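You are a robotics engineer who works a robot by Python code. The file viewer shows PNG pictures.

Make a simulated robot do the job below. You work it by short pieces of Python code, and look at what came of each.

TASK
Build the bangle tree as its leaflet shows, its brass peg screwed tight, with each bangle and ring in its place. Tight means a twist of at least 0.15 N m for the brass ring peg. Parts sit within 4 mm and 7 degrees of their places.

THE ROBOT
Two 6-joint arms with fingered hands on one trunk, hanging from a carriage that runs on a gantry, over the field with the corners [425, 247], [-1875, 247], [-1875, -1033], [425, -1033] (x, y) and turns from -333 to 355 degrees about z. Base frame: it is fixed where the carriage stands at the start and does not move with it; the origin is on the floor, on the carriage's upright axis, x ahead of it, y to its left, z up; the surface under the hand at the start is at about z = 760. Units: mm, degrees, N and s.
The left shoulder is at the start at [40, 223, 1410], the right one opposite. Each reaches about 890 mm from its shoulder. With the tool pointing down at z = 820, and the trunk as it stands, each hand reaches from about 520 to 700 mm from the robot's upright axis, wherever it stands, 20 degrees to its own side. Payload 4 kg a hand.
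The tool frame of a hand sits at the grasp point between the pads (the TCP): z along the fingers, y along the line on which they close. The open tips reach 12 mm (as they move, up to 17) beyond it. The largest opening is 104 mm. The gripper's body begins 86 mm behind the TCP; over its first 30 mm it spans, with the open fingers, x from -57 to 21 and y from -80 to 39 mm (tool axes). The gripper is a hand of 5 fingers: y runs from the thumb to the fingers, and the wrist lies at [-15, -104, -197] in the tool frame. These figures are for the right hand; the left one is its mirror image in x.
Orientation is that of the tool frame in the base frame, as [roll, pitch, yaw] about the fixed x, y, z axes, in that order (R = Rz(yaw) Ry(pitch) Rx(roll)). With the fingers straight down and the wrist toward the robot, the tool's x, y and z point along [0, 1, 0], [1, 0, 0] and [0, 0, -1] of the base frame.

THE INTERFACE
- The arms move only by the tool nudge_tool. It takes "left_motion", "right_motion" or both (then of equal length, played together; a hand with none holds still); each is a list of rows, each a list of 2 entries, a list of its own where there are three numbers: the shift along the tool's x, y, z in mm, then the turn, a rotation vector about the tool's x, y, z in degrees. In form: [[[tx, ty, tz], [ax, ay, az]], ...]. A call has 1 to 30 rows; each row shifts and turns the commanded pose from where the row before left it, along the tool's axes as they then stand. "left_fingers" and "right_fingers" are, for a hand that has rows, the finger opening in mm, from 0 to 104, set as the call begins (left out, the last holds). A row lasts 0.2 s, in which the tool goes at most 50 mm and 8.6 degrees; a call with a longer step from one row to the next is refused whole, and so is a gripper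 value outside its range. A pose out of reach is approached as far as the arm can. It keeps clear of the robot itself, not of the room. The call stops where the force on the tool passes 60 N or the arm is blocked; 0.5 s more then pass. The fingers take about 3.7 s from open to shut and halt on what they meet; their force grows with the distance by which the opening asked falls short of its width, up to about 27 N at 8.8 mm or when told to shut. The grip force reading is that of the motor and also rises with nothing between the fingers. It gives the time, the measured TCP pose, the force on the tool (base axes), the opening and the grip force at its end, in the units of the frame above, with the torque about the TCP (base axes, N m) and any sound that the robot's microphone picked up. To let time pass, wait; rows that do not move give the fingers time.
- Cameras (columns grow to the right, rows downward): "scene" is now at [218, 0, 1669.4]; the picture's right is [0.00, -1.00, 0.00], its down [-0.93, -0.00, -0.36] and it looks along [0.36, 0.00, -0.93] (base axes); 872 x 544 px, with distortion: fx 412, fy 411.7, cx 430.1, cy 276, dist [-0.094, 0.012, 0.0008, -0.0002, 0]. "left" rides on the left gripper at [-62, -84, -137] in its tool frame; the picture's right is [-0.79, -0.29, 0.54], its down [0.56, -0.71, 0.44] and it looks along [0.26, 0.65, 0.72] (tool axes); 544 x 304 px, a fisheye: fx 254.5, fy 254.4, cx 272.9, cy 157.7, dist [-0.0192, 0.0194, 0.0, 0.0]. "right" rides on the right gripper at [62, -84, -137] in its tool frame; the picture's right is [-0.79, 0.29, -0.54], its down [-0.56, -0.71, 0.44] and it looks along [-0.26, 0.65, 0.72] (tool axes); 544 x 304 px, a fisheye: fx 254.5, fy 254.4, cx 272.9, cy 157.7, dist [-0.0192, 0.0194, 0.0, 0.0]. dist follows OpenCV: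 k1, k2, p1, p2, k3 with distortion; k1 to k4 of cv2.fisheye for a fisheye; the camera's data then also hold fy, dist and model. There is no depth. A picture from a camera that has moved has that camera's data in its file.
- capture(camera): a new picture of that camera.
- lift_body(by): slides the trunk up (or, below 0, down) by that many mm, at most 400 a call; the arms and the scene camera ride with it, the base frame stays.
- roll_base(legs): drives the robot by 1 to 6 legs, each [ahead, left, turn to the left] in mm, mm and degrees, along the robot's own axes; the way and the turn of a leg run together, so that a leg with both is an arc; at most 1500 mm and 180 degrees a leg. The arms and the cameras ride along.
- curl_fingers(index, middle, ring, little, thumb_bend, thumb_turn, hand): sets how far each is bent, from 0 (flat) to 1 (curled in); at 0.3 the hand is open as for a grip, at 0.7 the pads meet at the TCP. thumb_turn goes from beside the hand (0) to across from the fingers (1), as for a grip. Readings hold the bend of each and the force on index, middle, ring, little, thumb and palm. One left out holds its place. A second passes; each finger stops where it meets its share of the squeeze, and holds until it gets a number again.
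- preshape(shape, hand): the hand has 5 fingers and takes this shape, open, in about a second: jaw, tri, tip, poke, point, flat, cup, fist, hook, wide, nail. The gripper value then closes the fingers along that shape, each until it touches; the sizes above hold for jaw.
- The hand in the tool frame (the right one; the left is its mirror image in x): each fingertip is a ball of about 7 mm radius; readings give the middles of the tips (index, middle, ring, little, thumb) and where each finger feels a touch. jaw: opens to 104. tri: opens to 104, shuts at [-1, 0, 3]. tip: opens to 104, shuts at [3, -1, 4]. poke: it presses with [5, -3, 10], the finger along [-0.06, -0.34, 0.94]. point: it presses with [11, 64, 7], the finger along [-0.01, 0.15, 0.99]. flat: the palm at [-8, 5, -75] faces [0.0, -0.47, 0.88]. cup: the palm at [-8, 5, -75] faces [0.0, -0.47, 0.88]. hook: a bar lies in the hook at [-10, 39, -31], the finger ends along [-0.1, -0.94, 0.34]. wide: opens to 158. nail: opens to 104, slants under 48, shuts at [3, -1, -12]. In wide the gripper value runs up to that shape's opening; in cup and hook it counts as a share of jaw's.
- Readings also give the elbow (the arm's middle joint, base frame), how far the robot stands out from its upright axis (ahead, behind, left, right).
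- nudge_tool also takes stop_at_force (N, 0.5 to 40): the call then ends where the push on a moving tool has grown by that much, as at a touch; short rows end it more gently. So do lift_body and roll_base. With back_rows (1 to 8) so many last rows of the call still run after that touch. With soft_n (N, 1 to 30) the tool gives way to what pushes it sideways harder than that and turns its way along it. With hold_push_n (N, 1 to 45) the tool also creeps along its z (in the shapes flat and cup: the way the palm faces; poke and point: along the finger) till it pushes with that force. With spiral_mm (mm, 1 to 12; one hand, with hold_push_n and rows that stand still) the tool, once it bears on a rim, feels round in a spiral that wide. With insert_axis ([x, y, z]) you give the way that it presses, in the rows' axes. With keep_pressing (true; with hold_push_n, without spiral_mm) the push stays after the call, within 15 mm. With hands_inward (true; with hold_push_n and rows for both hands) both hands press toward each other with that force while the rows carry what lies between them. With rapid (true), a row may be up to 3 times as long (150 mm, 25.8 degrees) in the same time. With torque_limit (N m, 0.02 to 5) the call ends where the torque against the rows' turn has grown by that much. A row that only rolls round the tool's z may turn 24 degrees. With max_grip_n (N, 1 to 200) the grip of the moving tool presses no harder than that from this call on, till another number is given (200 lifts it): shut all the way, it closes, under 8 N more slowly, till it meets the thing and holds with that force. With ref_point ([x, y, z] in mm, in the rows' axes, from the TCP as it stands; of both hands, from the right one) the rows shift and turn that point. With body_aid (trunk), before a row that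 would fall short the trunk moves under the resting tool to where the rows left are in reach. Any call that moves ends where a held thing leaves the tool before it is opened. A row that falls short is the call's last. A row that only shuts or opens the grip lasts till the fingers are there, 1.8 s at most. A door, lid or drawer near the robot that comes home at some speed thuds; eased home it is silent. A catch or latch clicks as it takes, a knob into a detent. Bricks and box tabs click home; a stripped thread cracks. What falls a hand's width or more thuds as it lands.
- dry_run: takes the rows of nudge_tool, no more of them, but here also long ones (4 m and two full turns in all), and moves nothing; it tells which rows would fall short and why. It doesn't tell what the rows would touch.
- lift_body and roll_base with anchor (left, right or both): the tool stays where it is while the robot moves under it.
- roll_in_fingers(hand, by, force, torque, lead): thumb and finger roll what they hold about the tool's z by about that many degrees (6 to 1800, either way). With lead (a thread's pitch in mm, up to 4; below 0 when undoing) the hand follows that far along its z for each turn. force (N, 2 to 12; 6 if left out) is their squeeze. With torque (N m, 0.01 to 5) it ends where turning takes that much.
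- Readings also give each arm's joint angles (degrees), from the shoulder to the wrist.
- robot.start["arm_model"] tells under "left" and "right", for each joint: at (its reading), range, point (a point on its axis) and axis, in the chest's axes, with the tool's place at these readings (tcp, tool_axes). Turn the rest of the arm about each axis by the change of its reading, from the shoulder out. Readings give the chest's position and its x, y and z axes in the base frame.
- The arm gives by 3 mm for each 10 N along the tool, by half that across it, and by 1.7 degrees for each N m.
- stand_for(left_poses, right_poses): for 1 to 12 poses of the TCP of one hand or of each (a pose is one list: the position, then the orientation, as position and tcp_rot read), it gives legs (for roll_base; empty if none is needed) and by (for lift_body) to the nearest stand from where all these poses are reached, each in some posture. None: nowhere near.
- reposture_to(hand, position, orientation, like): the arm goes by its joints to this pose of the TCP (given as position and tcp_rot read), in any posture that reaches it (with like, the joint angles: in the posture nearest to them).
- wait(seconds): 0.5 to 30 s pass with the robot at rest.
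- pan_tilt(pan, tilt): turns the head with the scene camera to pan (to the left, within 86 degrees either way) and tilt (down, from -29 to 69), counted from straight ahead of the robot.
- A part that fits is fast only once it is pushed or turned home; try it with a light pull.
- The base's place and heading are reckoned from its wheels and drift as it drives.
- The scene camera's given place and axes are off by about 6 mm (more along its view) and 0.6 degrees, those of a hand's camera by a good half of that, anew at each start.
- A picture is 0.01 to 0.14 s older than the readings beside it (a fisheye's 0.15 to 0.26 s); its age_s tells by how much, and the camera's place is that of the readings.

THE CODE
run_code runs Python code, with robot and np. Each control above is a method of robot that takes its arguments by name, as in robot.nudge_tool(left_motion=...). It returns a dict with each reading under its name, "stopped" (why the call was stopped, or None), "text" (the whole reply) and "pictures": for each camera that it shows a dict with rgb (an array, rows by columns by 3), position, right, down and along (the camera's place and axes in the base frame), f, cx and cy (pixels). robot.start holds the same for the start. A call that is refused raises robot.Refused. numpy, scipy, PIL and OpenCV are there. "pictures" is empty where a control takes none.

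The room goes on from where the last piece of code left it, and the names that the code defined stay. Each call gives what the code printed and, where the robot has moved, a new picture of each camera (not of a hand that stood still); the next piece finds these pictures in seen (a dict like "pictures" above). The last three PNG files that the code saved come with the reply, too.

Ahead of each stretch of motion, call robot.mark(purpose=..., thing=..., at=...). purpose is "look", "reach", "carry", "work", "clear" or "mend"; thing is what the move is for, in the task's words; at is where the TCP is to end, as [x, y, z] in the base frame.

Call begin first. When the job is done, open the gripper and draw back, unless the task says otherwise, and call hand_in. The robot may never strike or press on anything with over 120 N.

Request:
begin()

```text
The code runs in /workdir/runs/start0.
time_s: 0.0
left_position: [591.6, 425.9, 1004.2]
left_tcp_rot: [-179.9, 0.1, 90.0]
left_ft_force: [-0.5, -1.1, -0.2]
left_moment: [0.04, 0.02, -0.03]
left_opening: 103.7
left_grasp_force: 0.0
left_shape: jaw
left_bend: [0.3, 0.3, 0.3, 0.3, 0.3, 0.98]
left_finger forces: [0.0, 0.0, 0.0, 0.0, 0.1, 0.0]
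left_fingertips: [[-10.9, 58.2, 2.9], [9.9, 59.4, 4.2], [30.9, 58.8, 0.1], [55.0, 55.0, -17.1], [0.4, -58.8, 1.9]]
left_joint angles: [22.4, 23.1, 0.0, 86.4, 23.4, -72.1, -1.4]
left_elbow: [189.6, 361.2, 1132.3]
right_position: [410.3, -354.0, 1005.2]
right_tcp_rot: [-180.0, -0.1, 90.0]
right_ft_force: [-0.5, 0.1, 0.0]
right_moment: [0.01, 0.03, -0.02]
right_opening: 103.5
right_grasp_force: 0.0
right_shape: jaw
right_bend: [0.3, 0.3, 0.3, 0.3, 0.3, 0.98]
right_finger forces: [0.1, 0.0, 0.1, 0.0, 0.0, 0.0]
right_fingertips: [[11.3, 57.9, 3.3], [-10.6, 58.6, 3.6], [-30.7, 58.3, 0.5], [-54.7, 55.1, -18.1], [0.2, -58.6, 1.9]]
right_joint angles: [-12.9, 28.8, 0.0, 127.6, 18.7, -74.8, 17.7]
right_elbow: [3.5, -390.0, 1109.6]
trunk travel left (down, up): [-583.0, 217.0]
robot x, y, heading: [-2.1, -2.0, 0.1]
stands out: [668.0, 94.0, 487.0, 461.0]
chest position: [0.0, -0.3, 1409.0]
chest axes: [[1.0, 0.0, 0.0], [0.0, 1.0, 0.0], [0.0, 0.0, 1.0]]
head pan, tilt: [0.0, 68.8]
at 0 s; pictures: scene, right, left
```

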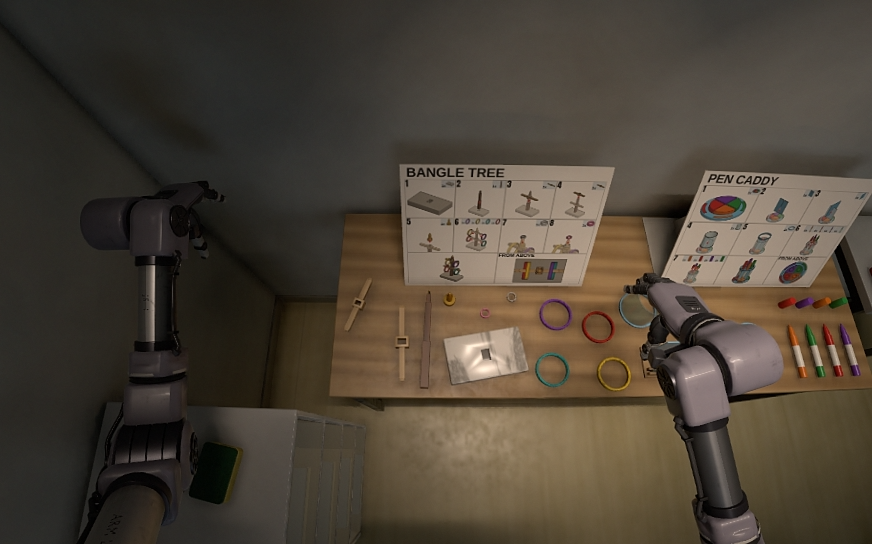

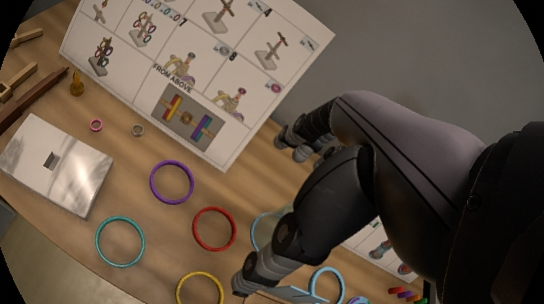

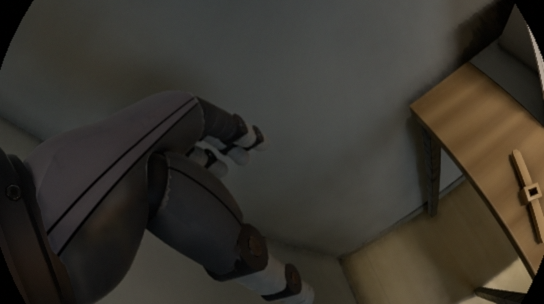

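```python
from PIL import Image
import cv2, json
s=robot.start
print(s.keys())
for k,v in s['pictures'].items():
    print(k,{a:(b if a!='rgb' else b.shape) for a,b in v.items()})
print(s['arm_model'])
def crop(pic,box,sc,name):
    im=Image.fromarray(pic['rgb'] if isinstance(pic,dict) else pic).crop(box)
    im=im.resize((int(im.width*sc),int(im.height*sc)),Image.BICUBIC); im.save(name)
p=robot.capture(camera='scene')['pictures']['scene']
print(p['rgb'].shape)
crop(p,(390,155,625,295),6,'a.png')
crop(p,(330,270,670,410),4,'b.png')
crop(s['pictures']['right'],(40,0,350,180),5,'c.png')
```

```text
dict_keys(['stopped', 'text', 'time_s', 'left_position', 'left_tcp_rot', 'left_ft_force', 'left_moment', 'left_opening', 'left_grasp_force', 'left_shape', 'left_bend', 'left_finger forces', 'left_fingertips', 'left_joint angles', 'left_elbow', 'right_position', 'right_tcp_rot', 'right_ft_force', 'right_moment', 'right_opening', 'right_grasp_force', 'right_shape', 'right_bend', 'right_finger forces', 'right_fingertips', 'right_joint angles', 'right_elbow', 'trunk travel left (down, up)', 'robot x, y, heading', 'stands out', 'chest position', 'chest axes', 'head pan, tilt', 'pictures', 'arm_model'])
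scene {'position': array([ 218. ,    0. , 1669.4]), 'right': array([ 1.e-04, -1.e+00,  0.e+00]), 'down': array([-9.320e-01, -1.000e-04, -3.624e-01]), 'along': array([ 0.3624,  0.    , -0.932 ]), 'f': 412.0, 'cx': 430.1, 'cy': 276.0, 'fy': 411.7, 'dist': array([-0.094 ,  0.012 ,  0.0008, -0.0002,  0.    ]), 'model': 'radial', 'age_s': 0.025, 'rgb': (544, 872, 3)}
right {'position': array([ 326.3, -293.7, 1142.5]), 'right': array([ 0.2898, -0.7885,  0.5425]), 'down': array([-0.705 , -0.5592, -0.4362]), 'along': array([ 0.6473, -0.256 , -0.7179]), 'f': 254.5, 'cx': 272.9, 'cy': 157.7, 'fy': 254.4, 'dist': array([-0.0192,  0.0194,  0.    ,  0.    ]), 'model': 'fisheye', 'age_s': 0.228, 'rgb': (304, 544, 3)}
left {'position': array([ 507.3,  366. , 1142. ]), 'right': array([-0.2878, -0.789 , -0.5427]), 'down': array([-0.7052,  0.5581, -0.4374]), 'along': array([ 0.6481,  0.2568, -0.717 ]), 'f': 254.5, 'cx': 272.9, 'cy': 157.7, 'fy': 254.4, 'dist': array([-0.0192,  0.0194,  0.    ,  0.    ]), 'model': 'fisheye', 'age_s': 0.22, 'rgb': (304, 544, 3)}
{'left': {'at': [22.38, 23.06, 0.0, 86.42, 23.45, -72.09, -1.43], 'range': [[-66.0, 170.0], [-23.0, 147.0], [0.0, 0.0], [2.0, 144.0], [-164.0, 164.0], [-115.0, 115.0], [-172.0, 172.0]], 'point': [[40.0, 152.4, 0.0], [40.0, 223.0, 0.0], [76.2, 263.4, -87.8], [188.5, 357.8, -281.2], [290.8, 372.0, -275.3], [487.9, 439.7, -207.6], [521.0, 439.8, -251.5]], 'axis': [[0.0, -1.0, 0.0], [0.9247, 0.0, 0.3808], [0.0, 0.0, 0.0], [0.1492, -0.9201, -0.3622], [-0.9447, -0.0244, -0.3269], [0.0207, -0.9997, 0.015], [-0.6019, -0.0004, 0.7985]], 'slides': [False, False, False, False, False, False, False], 'tcp': [592.4, 424.8, -404.8], 'tool_axes': [[-0.0007, 1.0, 0.0], [1.0, 0.0007, 0.0001], [0.0001, 0.0, -1.0]]}, 'right': {'at': [-12.93, 28.77, 0.0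, 127.61, 18.73, -74.82, 17.7], 'range': [[-66.0, 170.0], [-23.0, 147.0], [0.0, 0.0], [2.0, 144.0], [-164.0, 164.0], [-115.0, 115.0], [-172.0, 172.0]], 'point': [[40.0, -152.3, 0.0], [40.0, -223.0, 0.0], [19.7, -272.7, -88.2], [2.0, -388.6, -300.8], [103.4, -371.1, -291.4], [306.0, -369.0, -207.6], [339.0, -369.0, -251.6]], 'axis': [[0.0, -1.0, 0.0], [-0.9746, 0.0, 0.2238], [0.0, 0.0, 0.0], [0.1077, -0.8766, 0.4691], [0.8918, 0.2937, 0.3441], [0.2431, -0.9526, 0.1831], [0.6017, 0.0, -0.7987]], 'slides': [False, False, False, False, False, False, False], 'tcp': [410.4, -354.0, -404.9], 'tool_axes': [[-0.0003, 1.0, -0.0002], [1.0, 0.0003, -0.0001], [-0.0001, -0.0002, -1.0]]}}
(544, 872, 3)
at 0 s; pictures: a.png, b.png, c.png
```

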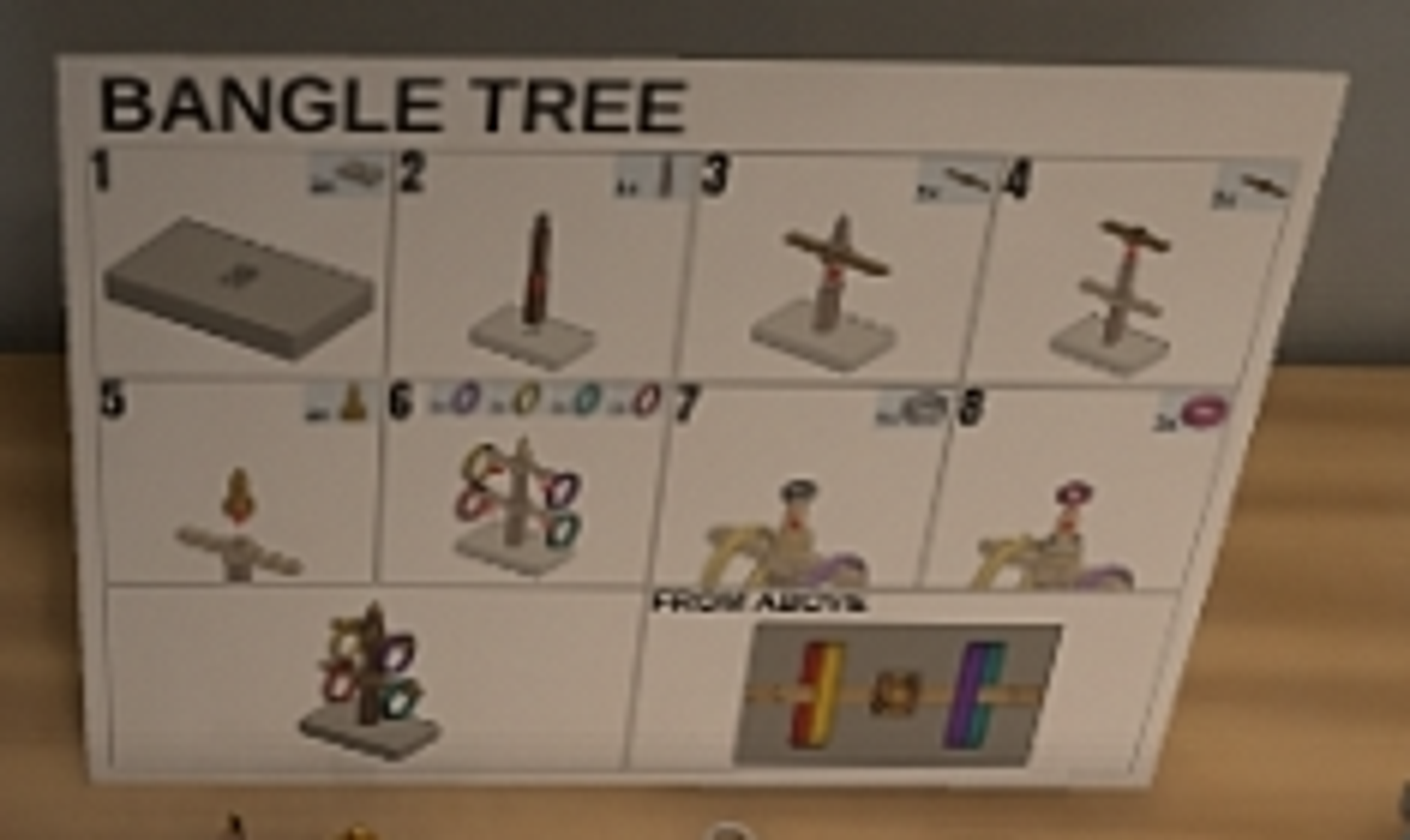

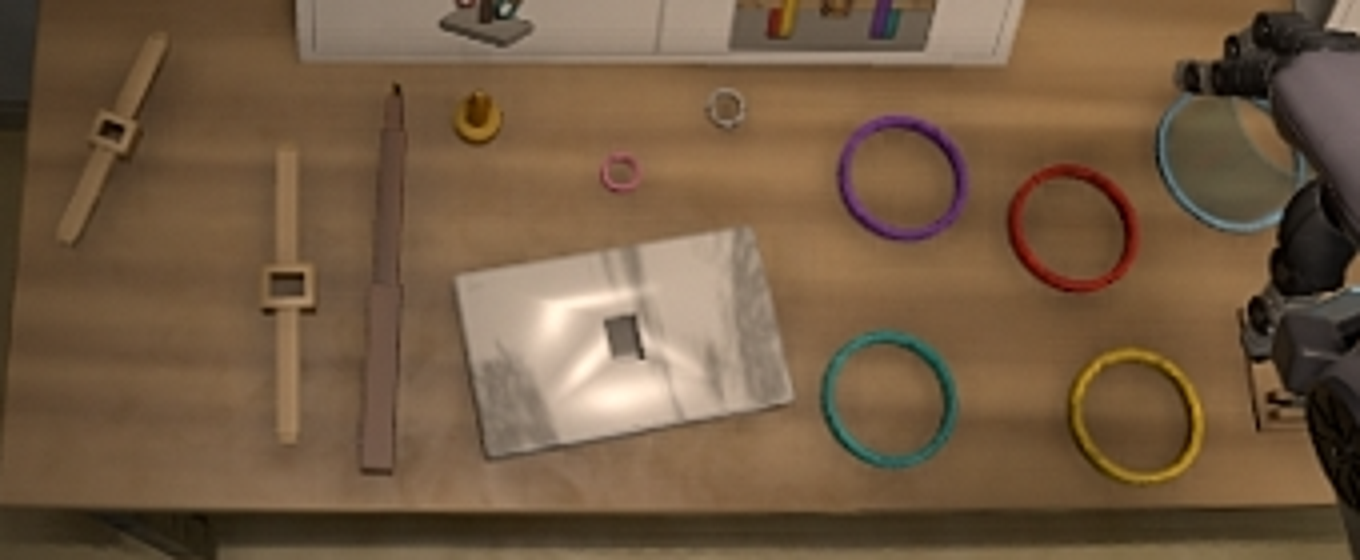

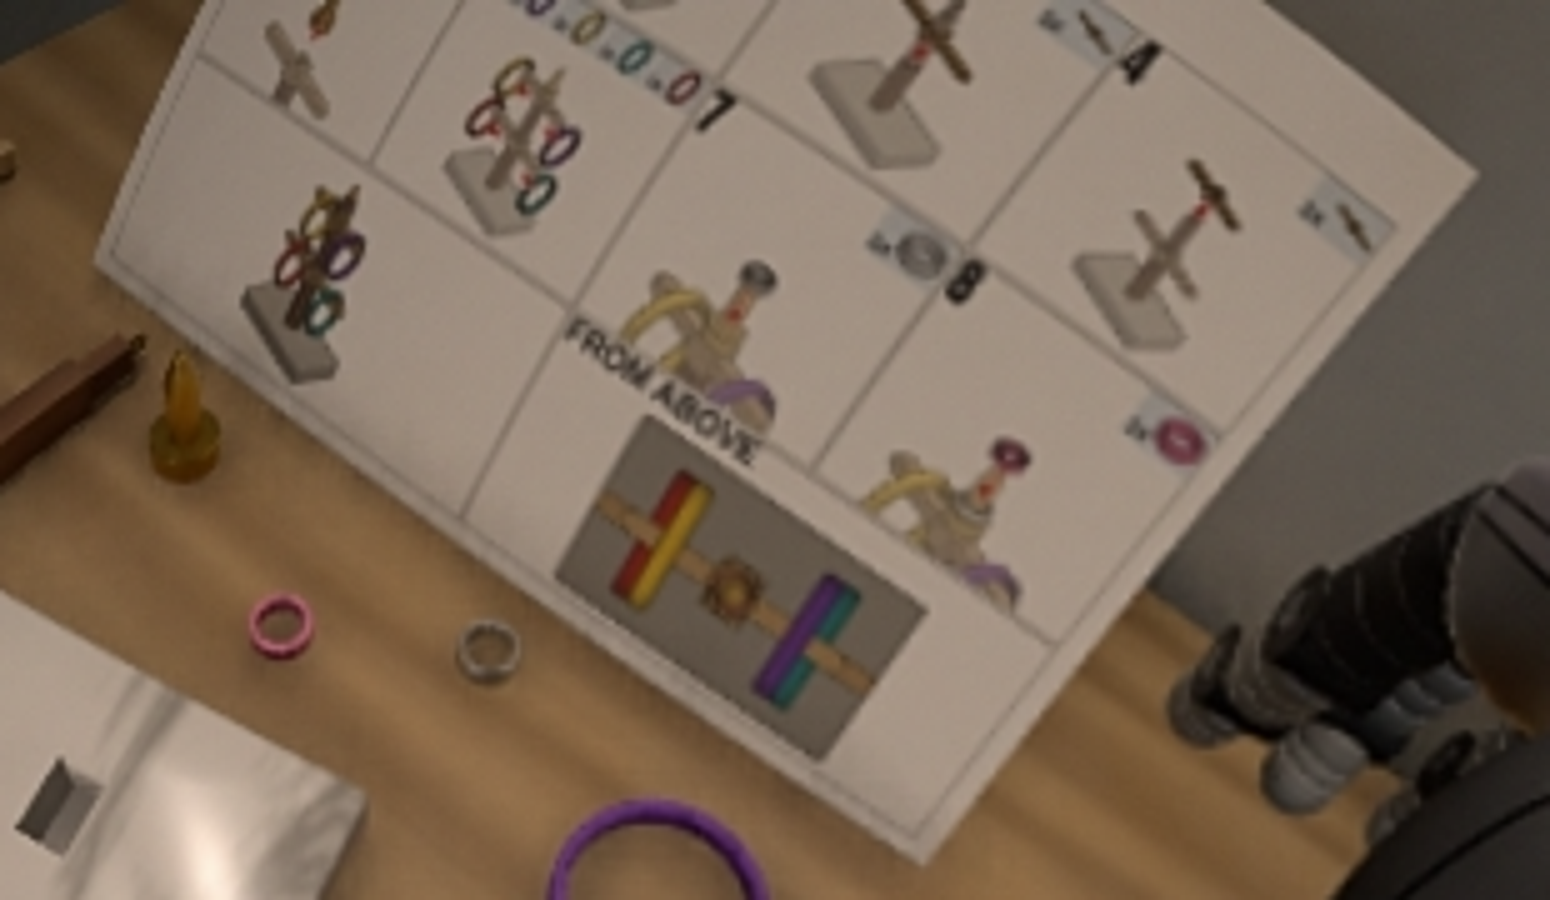

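```python
from scipy.spatial.transform import Rotation as Rot
from scipy.optimize import least_squares
np.set_printoptions(precision=2,suppress=True,linewidth=160)
def Rc(p): return np.array([p['right'],p['down'],p['along']],float).T
def Kc(p): return np.array([[p['f'],0,p['cx']],[0,p['fy'],p['cy']],[0,0,1.]])
def ray(p,uv):
    uv=np.asarray(uv,float).reshape(-1,1,2)
    if p['model']=='fisheye': n=cv2.fisheye.undistortPoints(uv,Kc(p),np.array(p['dist'],float))
    else: n=cv2.undistortPointsIter(uv,Kc(p),np.array(p['dist'],float),None,None,(3,50,1e-9))
    n=n.reshape(-1,2); d=np.c_[n,np.ones(len(n))]@Rc(p).T
    return d/np.linalg.norm(d,axis=1,keepdims=True)
def proj(p,X):
    X=np.asarray(X,float).reshape(-1,3); c=(X-p['position'])@Rc(p); k=p['dist']
    if p['model']=='fisheye':
        r=np.hypot(c[:,0],c[:,1]); th=np.arctan2(r,c[:,2]); td=th*(1+k[0]*th**2+k[1]*th**4+k[2]*th**6+k[3]*th**8)
        x=c[:,0]/np.maximum(r,1e-9)*td; y=c[:,1]/np.maximum(r,1e-9)*td
    else:
        a=c[:,0]/c[:,2]; b=c[:,1]/c[:,2]; r2=a*a+b*b; g=1+k[0]*r2+k[1]*r2**2+k[4]*r2**3
        x=a*g+2*k[2]*a*b+k[3]*(r2+2*a*a); y=b*g+k[2]*(r2+2*b*b)+2*k[3]*a*b
    return np.c_[p['f']*x+p['cx'],p['fy']*y+p['cy']]
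def onz(p,uv,z):
    d=ray(p,uv); t=(z-p['position'][2])/d[:,2]; return p['position']+d*t[:,None]
def tri(obs):
    A=np.zeros((3,3));b=np.zeros(3)
    for p,uv in obs:
        d=ray(p,uv)[0];M=np.eye(3)-np.outer(d,d);A+=M;b+=M@p['position']
    X=np.linalg.solve(A,b)
    return X,[float(np.linalg.norm(np.cross(X-p['position'],ray(p,uv)[0]))) for p,uv in obs]
def cap(cam,n=1):
    ps=[robot.capture(camera=cam)['pictures'][cam] for i in range(n)]
    p=dict(ps[-1]); p['f32']=np.mean([q['rgb'].astype(np.float32) for q in ps],0); p['rgb']=np.clip(p['f32']+.5,0,255).astype(np.uint8)
    p['sd']=float(np.std([q['rgb'].astype(np.float32) for q in ps],0).mean())
    return p
def ortho(p,x0,x1,y0,y1,z,sc,name=None,grid=None,gain=1.0):
    # picture: right=-y, down=-x
    W=int((y1-y0)*sc);H=int((x1-x0)*sc)
    jj,ii=np.meshgrid(np.arange(W),np.arange(H))
    X=np.c_[x1-ii.ravel()/sc,y1-jj.ravel()/sc,np.full(W*H,z)]
    uv=proj(p,X).astype(np.float32)
    im=cv2.remap(p['rgb'],uv[:,0].reshape(H,W),uv[:,1].reshape(H,W),cv2.INTER_CUBIC)
    im=np.clip(im*gain,0,255).astype(np.uint8)
    if grid:
        for x in np.arange(np.ceil(x0/grid)*grid,x1,grid):
            i=int(round((x1-x)*sc)); cv2.putText(im,str(int(x)),(2,i+4),0,0.4,(0,255,255),1)
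            for y in np.arange(np.ceil(y0/grid)*grid,y1,grid):
                j=int(round((y1-y)*sc)); cv2.circle(im,(j,i),1,(0,255,255),-1)
        for y in np.arange(np.ceil(y0/grid)*grid,y1,grid):
            j=int(round((y1-y)*sc)); cv2.putText(im,str(int(y)),(j-12,12),0,0.4,(0,255,255),1)
    if name: Image.fromarray(im).save(name)
    return im
import time
t=time.time()
S0=cap('scene',6);R0=cap('right',6);L0=cap('left',6)
print(S0['sd'], R0['sd'], L0['sd'], time.time()-t)
ortho(S0,260,620,-450,250,760,2.2,'a.png',20,1.3)
ortho(R0,260,620,-450,250,760,2.2,'b.png',20,1.3)
```

```text
0.6731263399124146 3.8257901668548584 1.8518154621124268 10.842403888702393
at 0 s; pictures: a.png, b.png
```

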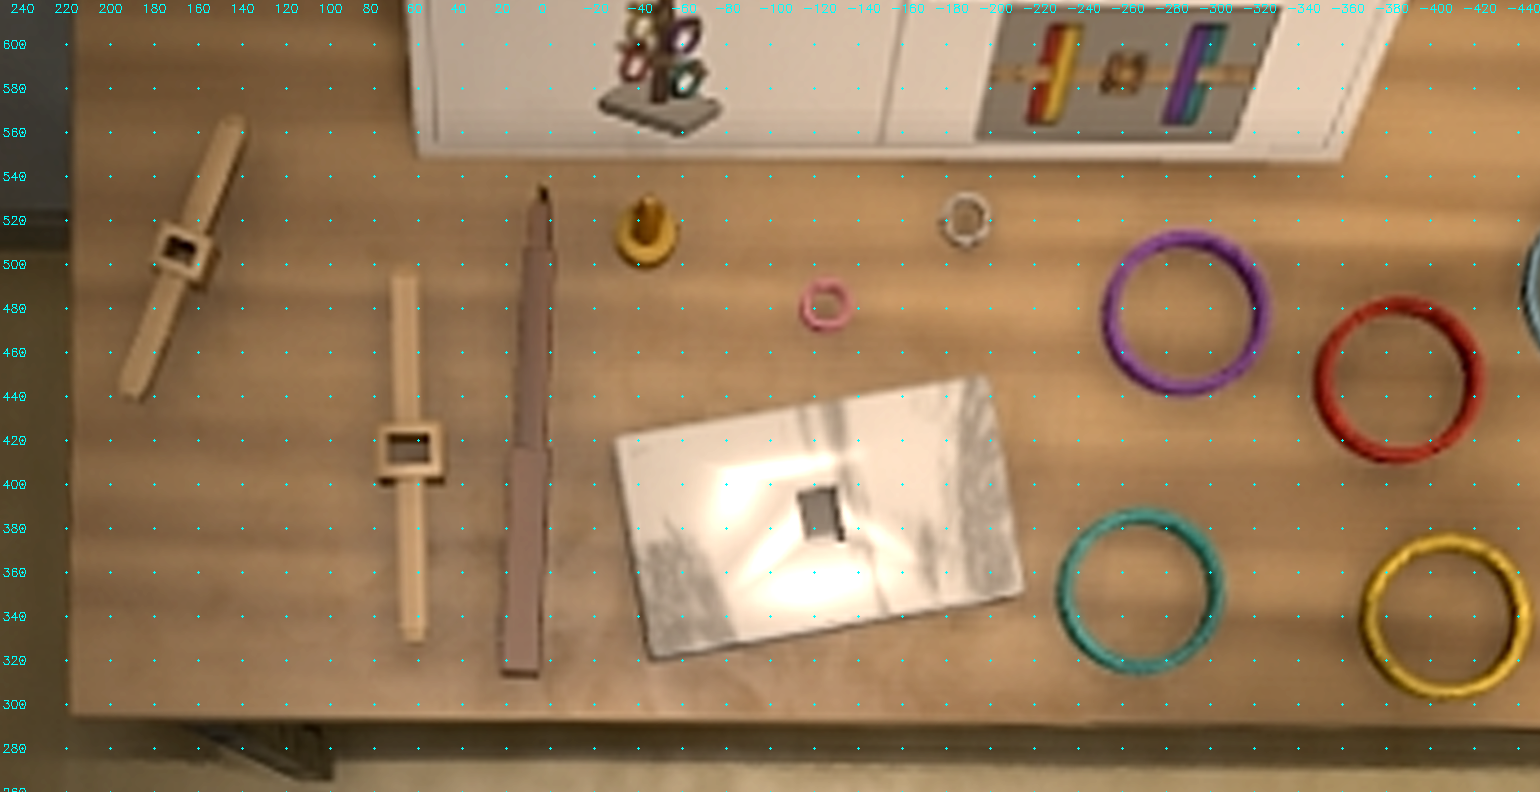

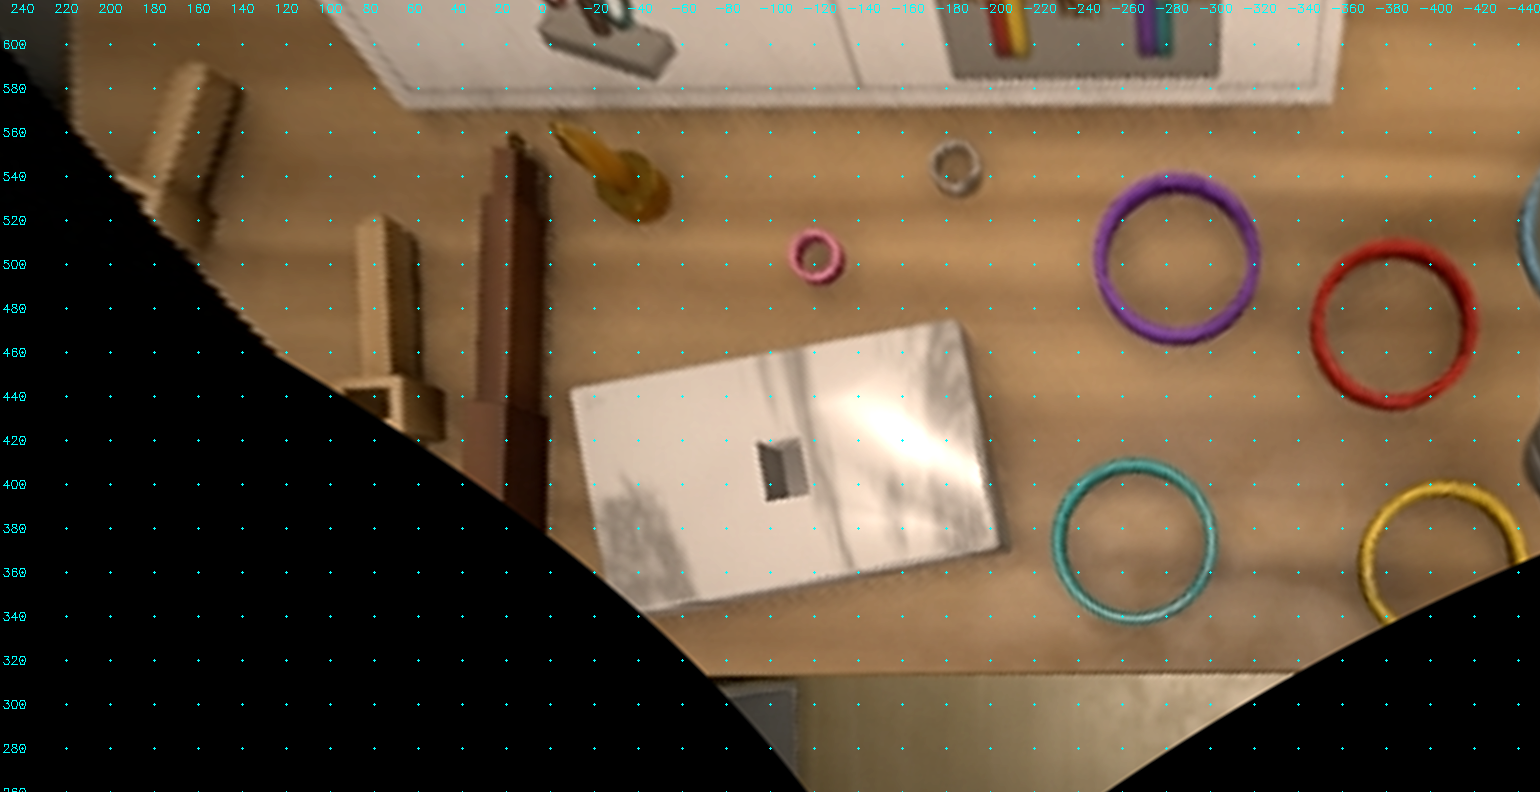

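```python
def Rrpy(r): return Rot.from_euler('xyz',r,degrees=True).as_matrix()
def rpy(R): return Rot.from_matrix(R).as_euler('xyz',degrees=True)
def rv(v): return Rot.from_rotvec(np.radians(v)).as_matrix()
def pose(r,h): return np.array(r[h+'_position'],float),Rrpy(r[h+'_tcp_rot'])
def tips(r,h):
    P,R=pose(r,h); return P+np.array(r[h+'_fingertips'])@R.T
def view(p,box,sc,name=None,pts=None,gain=1.0,lines=None,ticks=10,circ=None):
    x0,y0,x1,y1=box
    M=np.array([[sc,0,-x0*sc],[0,sc,-y0*sc]],float)
    im=cv2.warpAffine(p['rgb'],M,(int((x1-x0)*sc),int((y1-y0)*sc)),flags=cv2.INTER_CUBIC)
    im=np.clip(im*gain,0,255).astype(np.uint8)
    f=lambda uv:tuple(int(round(v*16)) for v in ((uv[0]-x0)*sc,(uv[1]-y0)*sc))
    if ticks:
        for x in range(int(np.ceil(x0/ticks)*ticks),int(x1),ticks):
            j=int((x-x0)*sc);cv2.line(im,(j,0),(j,6),(0,255,255));cv2.putText(im,str(x),(j-12,18),0,0.4,(0,255,255))
        for y in range(int(np.ceil(y0/ticks)*ticks),int(y1),ticks):
            i=int((y-y0)*sc);cv2.line(im,(0,i),(6,i),(0,255,255));cv2.putText(im,str(y),(8,i+4),0,0.4,(0,255,255))
    if pts is not None:
        for uv in proj(p,pts): cv2.circle(im,f(uv),40,(0,255,0),-1,cv2.LINE_AA,4)
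    if circ is not None:
        for X,r in circ:
            d=X-p['position'];d/=np.linalg.norm(d);a=np.cross(d,[0.1,0.2,1]);a/=np.linalg.norm(a);b=np.cross(d,a)
            th=np.linspace(0,2*np.pi,40);uv=proj(p,X+r*(np.outer(np.cos(th),a)+np.outer(np.sin(th),b)))
            cv2.polylines(im,[np.array([f(q) for q in uv])],False,(0,255,0),1,cv2.LINE_AA,4)
    if lines is not None:
        for L in lines:
            L=np.asarray(L,float);Q=np.vstack([np.linspace(L[i],L[i+1],6) for i in range(len(L)-1)])
            cv2.polylines(im,[np.array([f(q) for q in proj(p,Q)])],False,(0,255,0),1,cv2.LINE_AA,4)
    if name: Image.fromarray(im).save(name)
    return im
def hcat(ims,name):
    H=max(i.shape[0] for i in ims)
    Image.fromarray(np.hstack([np.pad(i,((0,H-i.shape[0]),(0,4),(0,0))) for i in ims])).save(name)
tr=tips(s,'right');tl=tips(s,'left')
hcat([view(S0,(610,260,700,370),8,circ=[(x,7) for x in tr],gain=2),view(S0,(160,170,250,280),8,circ=[(x,7) for x in tl],gain=2.5)],'a.png')
view(R0,(200,80,400,304),5,'b.png',circ=[(x,7) for x in tr],gain=1.8)
view(L0,(140,80,340,304),5,'c.png',circ=[(x,7) for x in tl],gain=2.5)
print(tri([(S0,(614.5,167)),(R0,(335,34.5))]),tri([(S0,(581.5,286)),(R0,(224,172))]))
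```

```text
(array([ 687.41, -349.46, 1034.  ]), [0.9630504412429371, 0.9630504412429471]) (array([ 527.22, -339.41,  824.86]), [6.000670681794303, 6.000670681794481])
at 0 s; pictures: a.png, b.png, c.png
```

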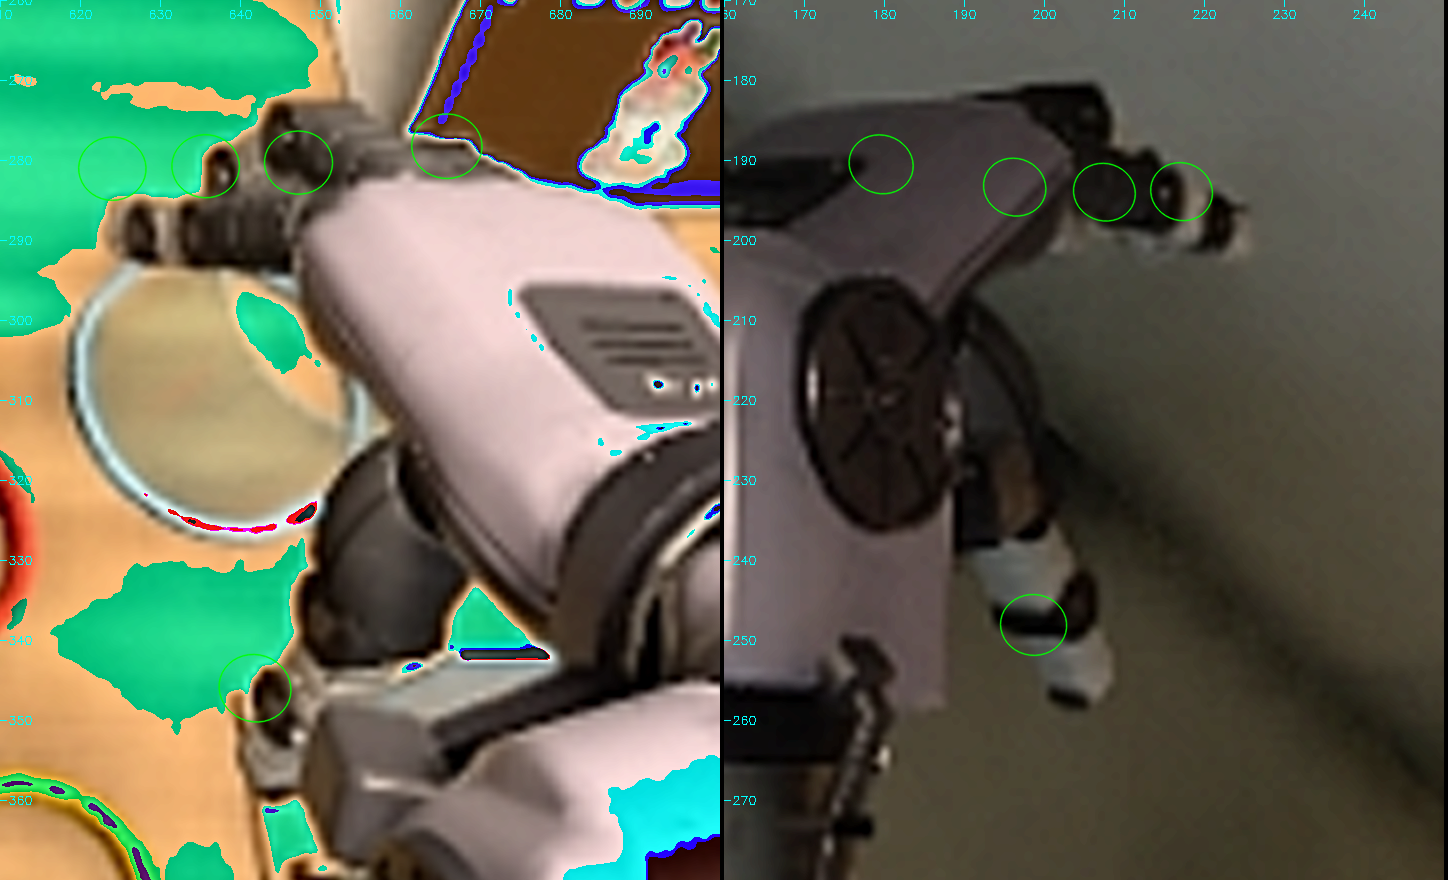

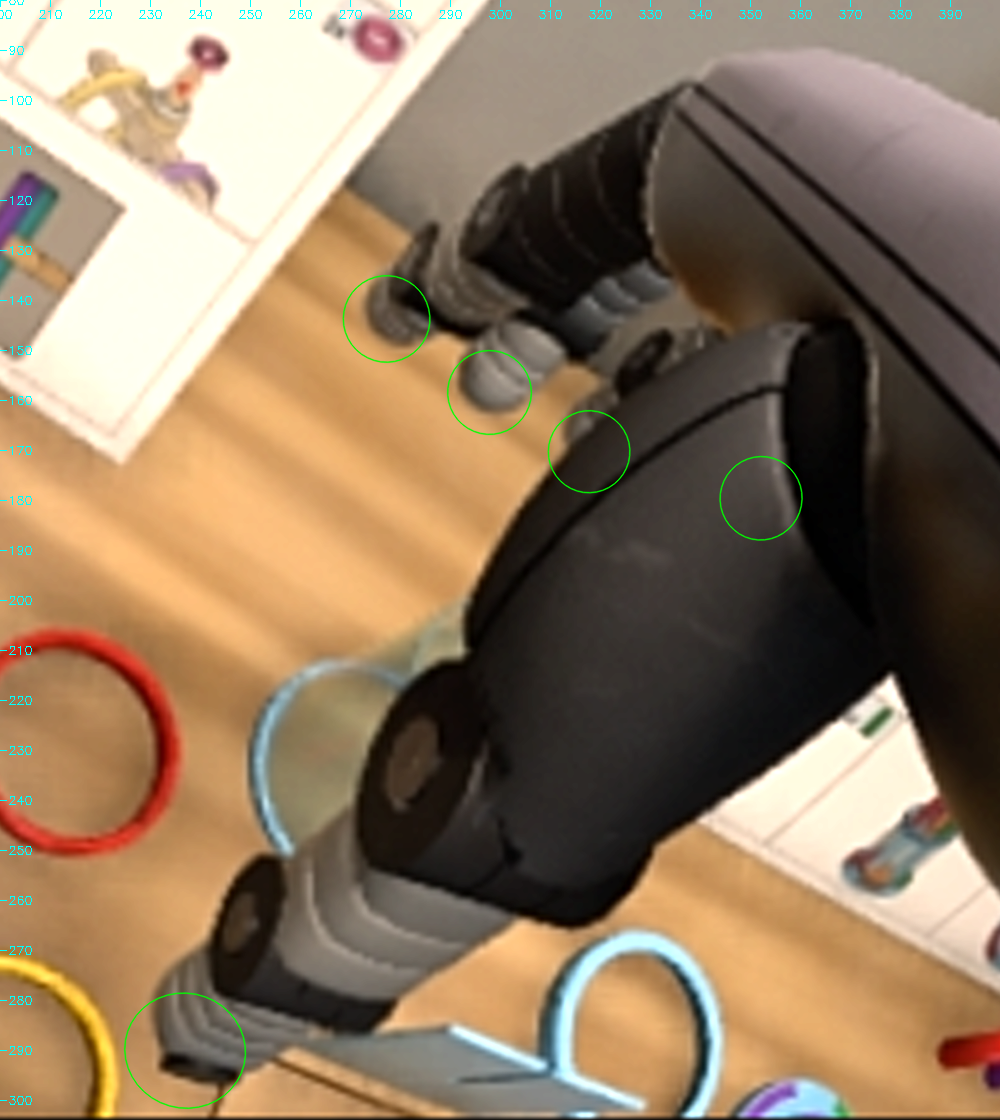

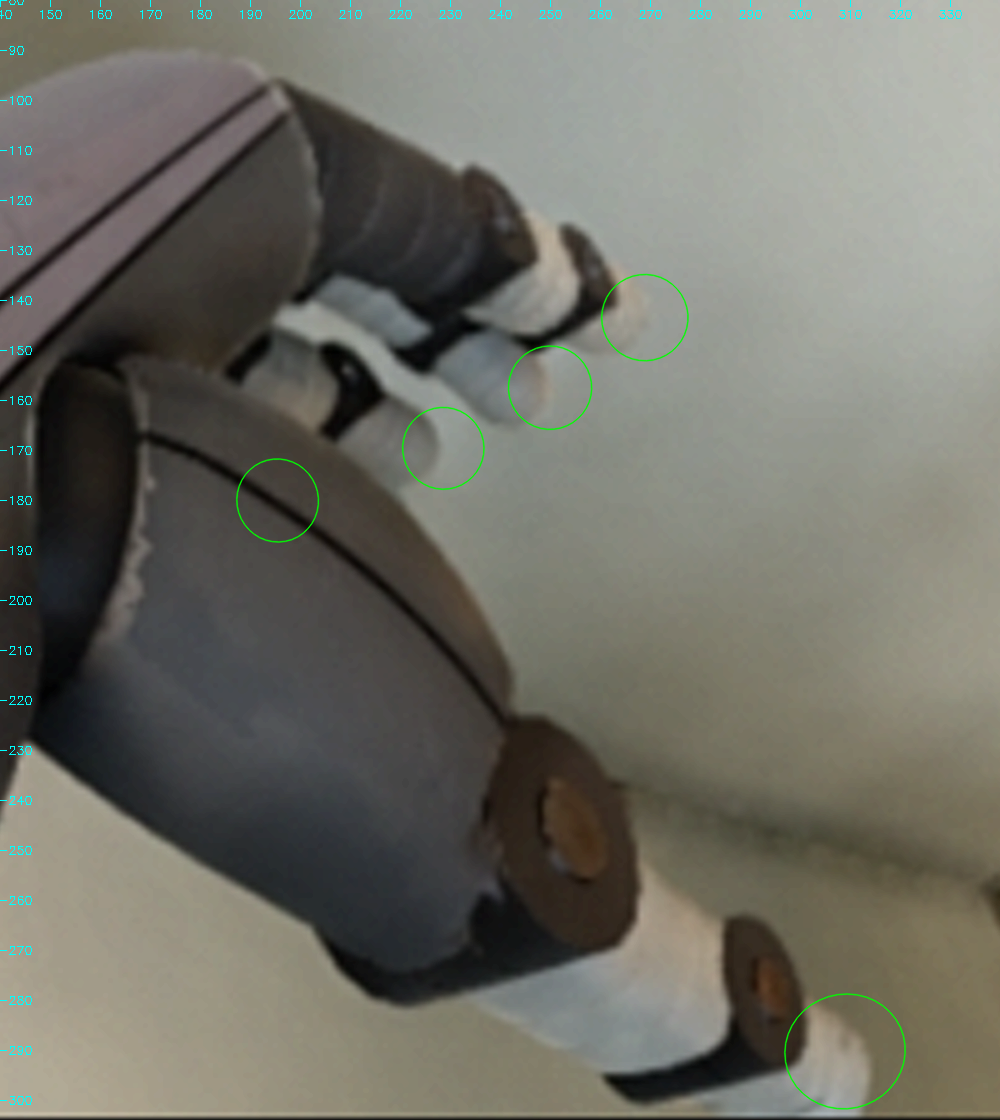

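```python
import inspect
_view=view
def view(p,box,sc,name=None,pts=None,gain=1.0,**k): return _view(p,box,sc,name,pts,float(gain),**k)
AM=s['arm_model']
IDX=[0,1,3,4,5,6]
def fk(h,q,full=False):
    m=AM[h];R=np.eye(3);t=np.zeros(3);pts=[];axs=[]
    for i,qi in zip(IDX,q):
        a=np.array(m['axis'][i]);a=a/np.linalg.norm(a);p=np.array(m['point'][i])
        pts.append(R@p+t);axs.append(R@a)
        th=np.radians(qi-m['at'][i]);K=np.array([[0,-a[2],a[1]],[a[2],0,-a[0]],[-a[1],a[0],0]])
        Ri=np.eye(3)+np.sin(th)*K+(1-np.cos(th))*K@K
        t=R@(p-Ri@p)+t;R=R@Ri
    P=R@np.array(m['tcp'])+t;Rt=R@np.array(m['tool_axes']).T
    return (P,Rt,np.array(pts),np.array(axs)) if full else (P,Rt)
LIM=np.array(AM['right']['range'])[IDX]
def ik(h,P,R,q0,it=60):
    q=np.array(q0,float)
    for k in range(it):
        p,r,pts,axs=fk(h,q,True)
        e=np.r_[P-p,200*Rot.from_matrix(R@r.T).as_rotvec()]
        if np.linalg.norm(e)<0.05: break
        J=np.vstack([np.cross(axs,p-pts).T,200*axs.T])
        dq=np.degrees(np.linalg.solve(J.T@J+25*np.eye(6),J.T@e))
        dq*=min(1,20/np.abs(dq).max())
        q=np.clip(q+dq,LIM[:,0],LIM[:,1])
    return q,np.linalg.norm(e)
def qof(r,h): return np.array(r[h+'_joint angles'])[IDX]
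def ikall(h,P,R,n=25):
    rs=np.random.RandomState(0);out=[]
    for k in range(n):
        q0=rs.uniform([-30,0,30,-150,-100,-160],[70,70,130,150,100,160])
        q,e=ik(h,P,R,q0)
        if e<0.5 and not any(np.abs(q-o).max()<2 for o in out): out.append(q)
    return out
hcat([view(S0,(610,260,700,370),8,gain=1.6,ticks=5*2),view(S0,(160,170,250,280),8,gain=2.5)],'a.png')
view(S0,(390,155,625,295),6,'b.png',gain=1.3)
view(L0,(400,40,544,304),4,'c.png',gain=1.5)
print(onz(S0,[(275-4,296-7),(262-4,405-7),(335-4,296-7)],0))
print(onz(S0,[(346-4,214-7),(329.5-4,395.5-7),(405-4,285-7),(582-4,286-7)],760))
```

```text
[[806.51 692.88   0.  ]
 [345.37 685.78   0.  ]
 [806.91 427.88   0.  ]]
[[ 760.8   224.92  760.  ]
 [ 310.11  226.48  760.  ]
 [ 566.53   68.82  760.  ]
 [ 564.06 -353.68  760.  ]]
at 0 s; pictures: a.png, b.png, c.png
```

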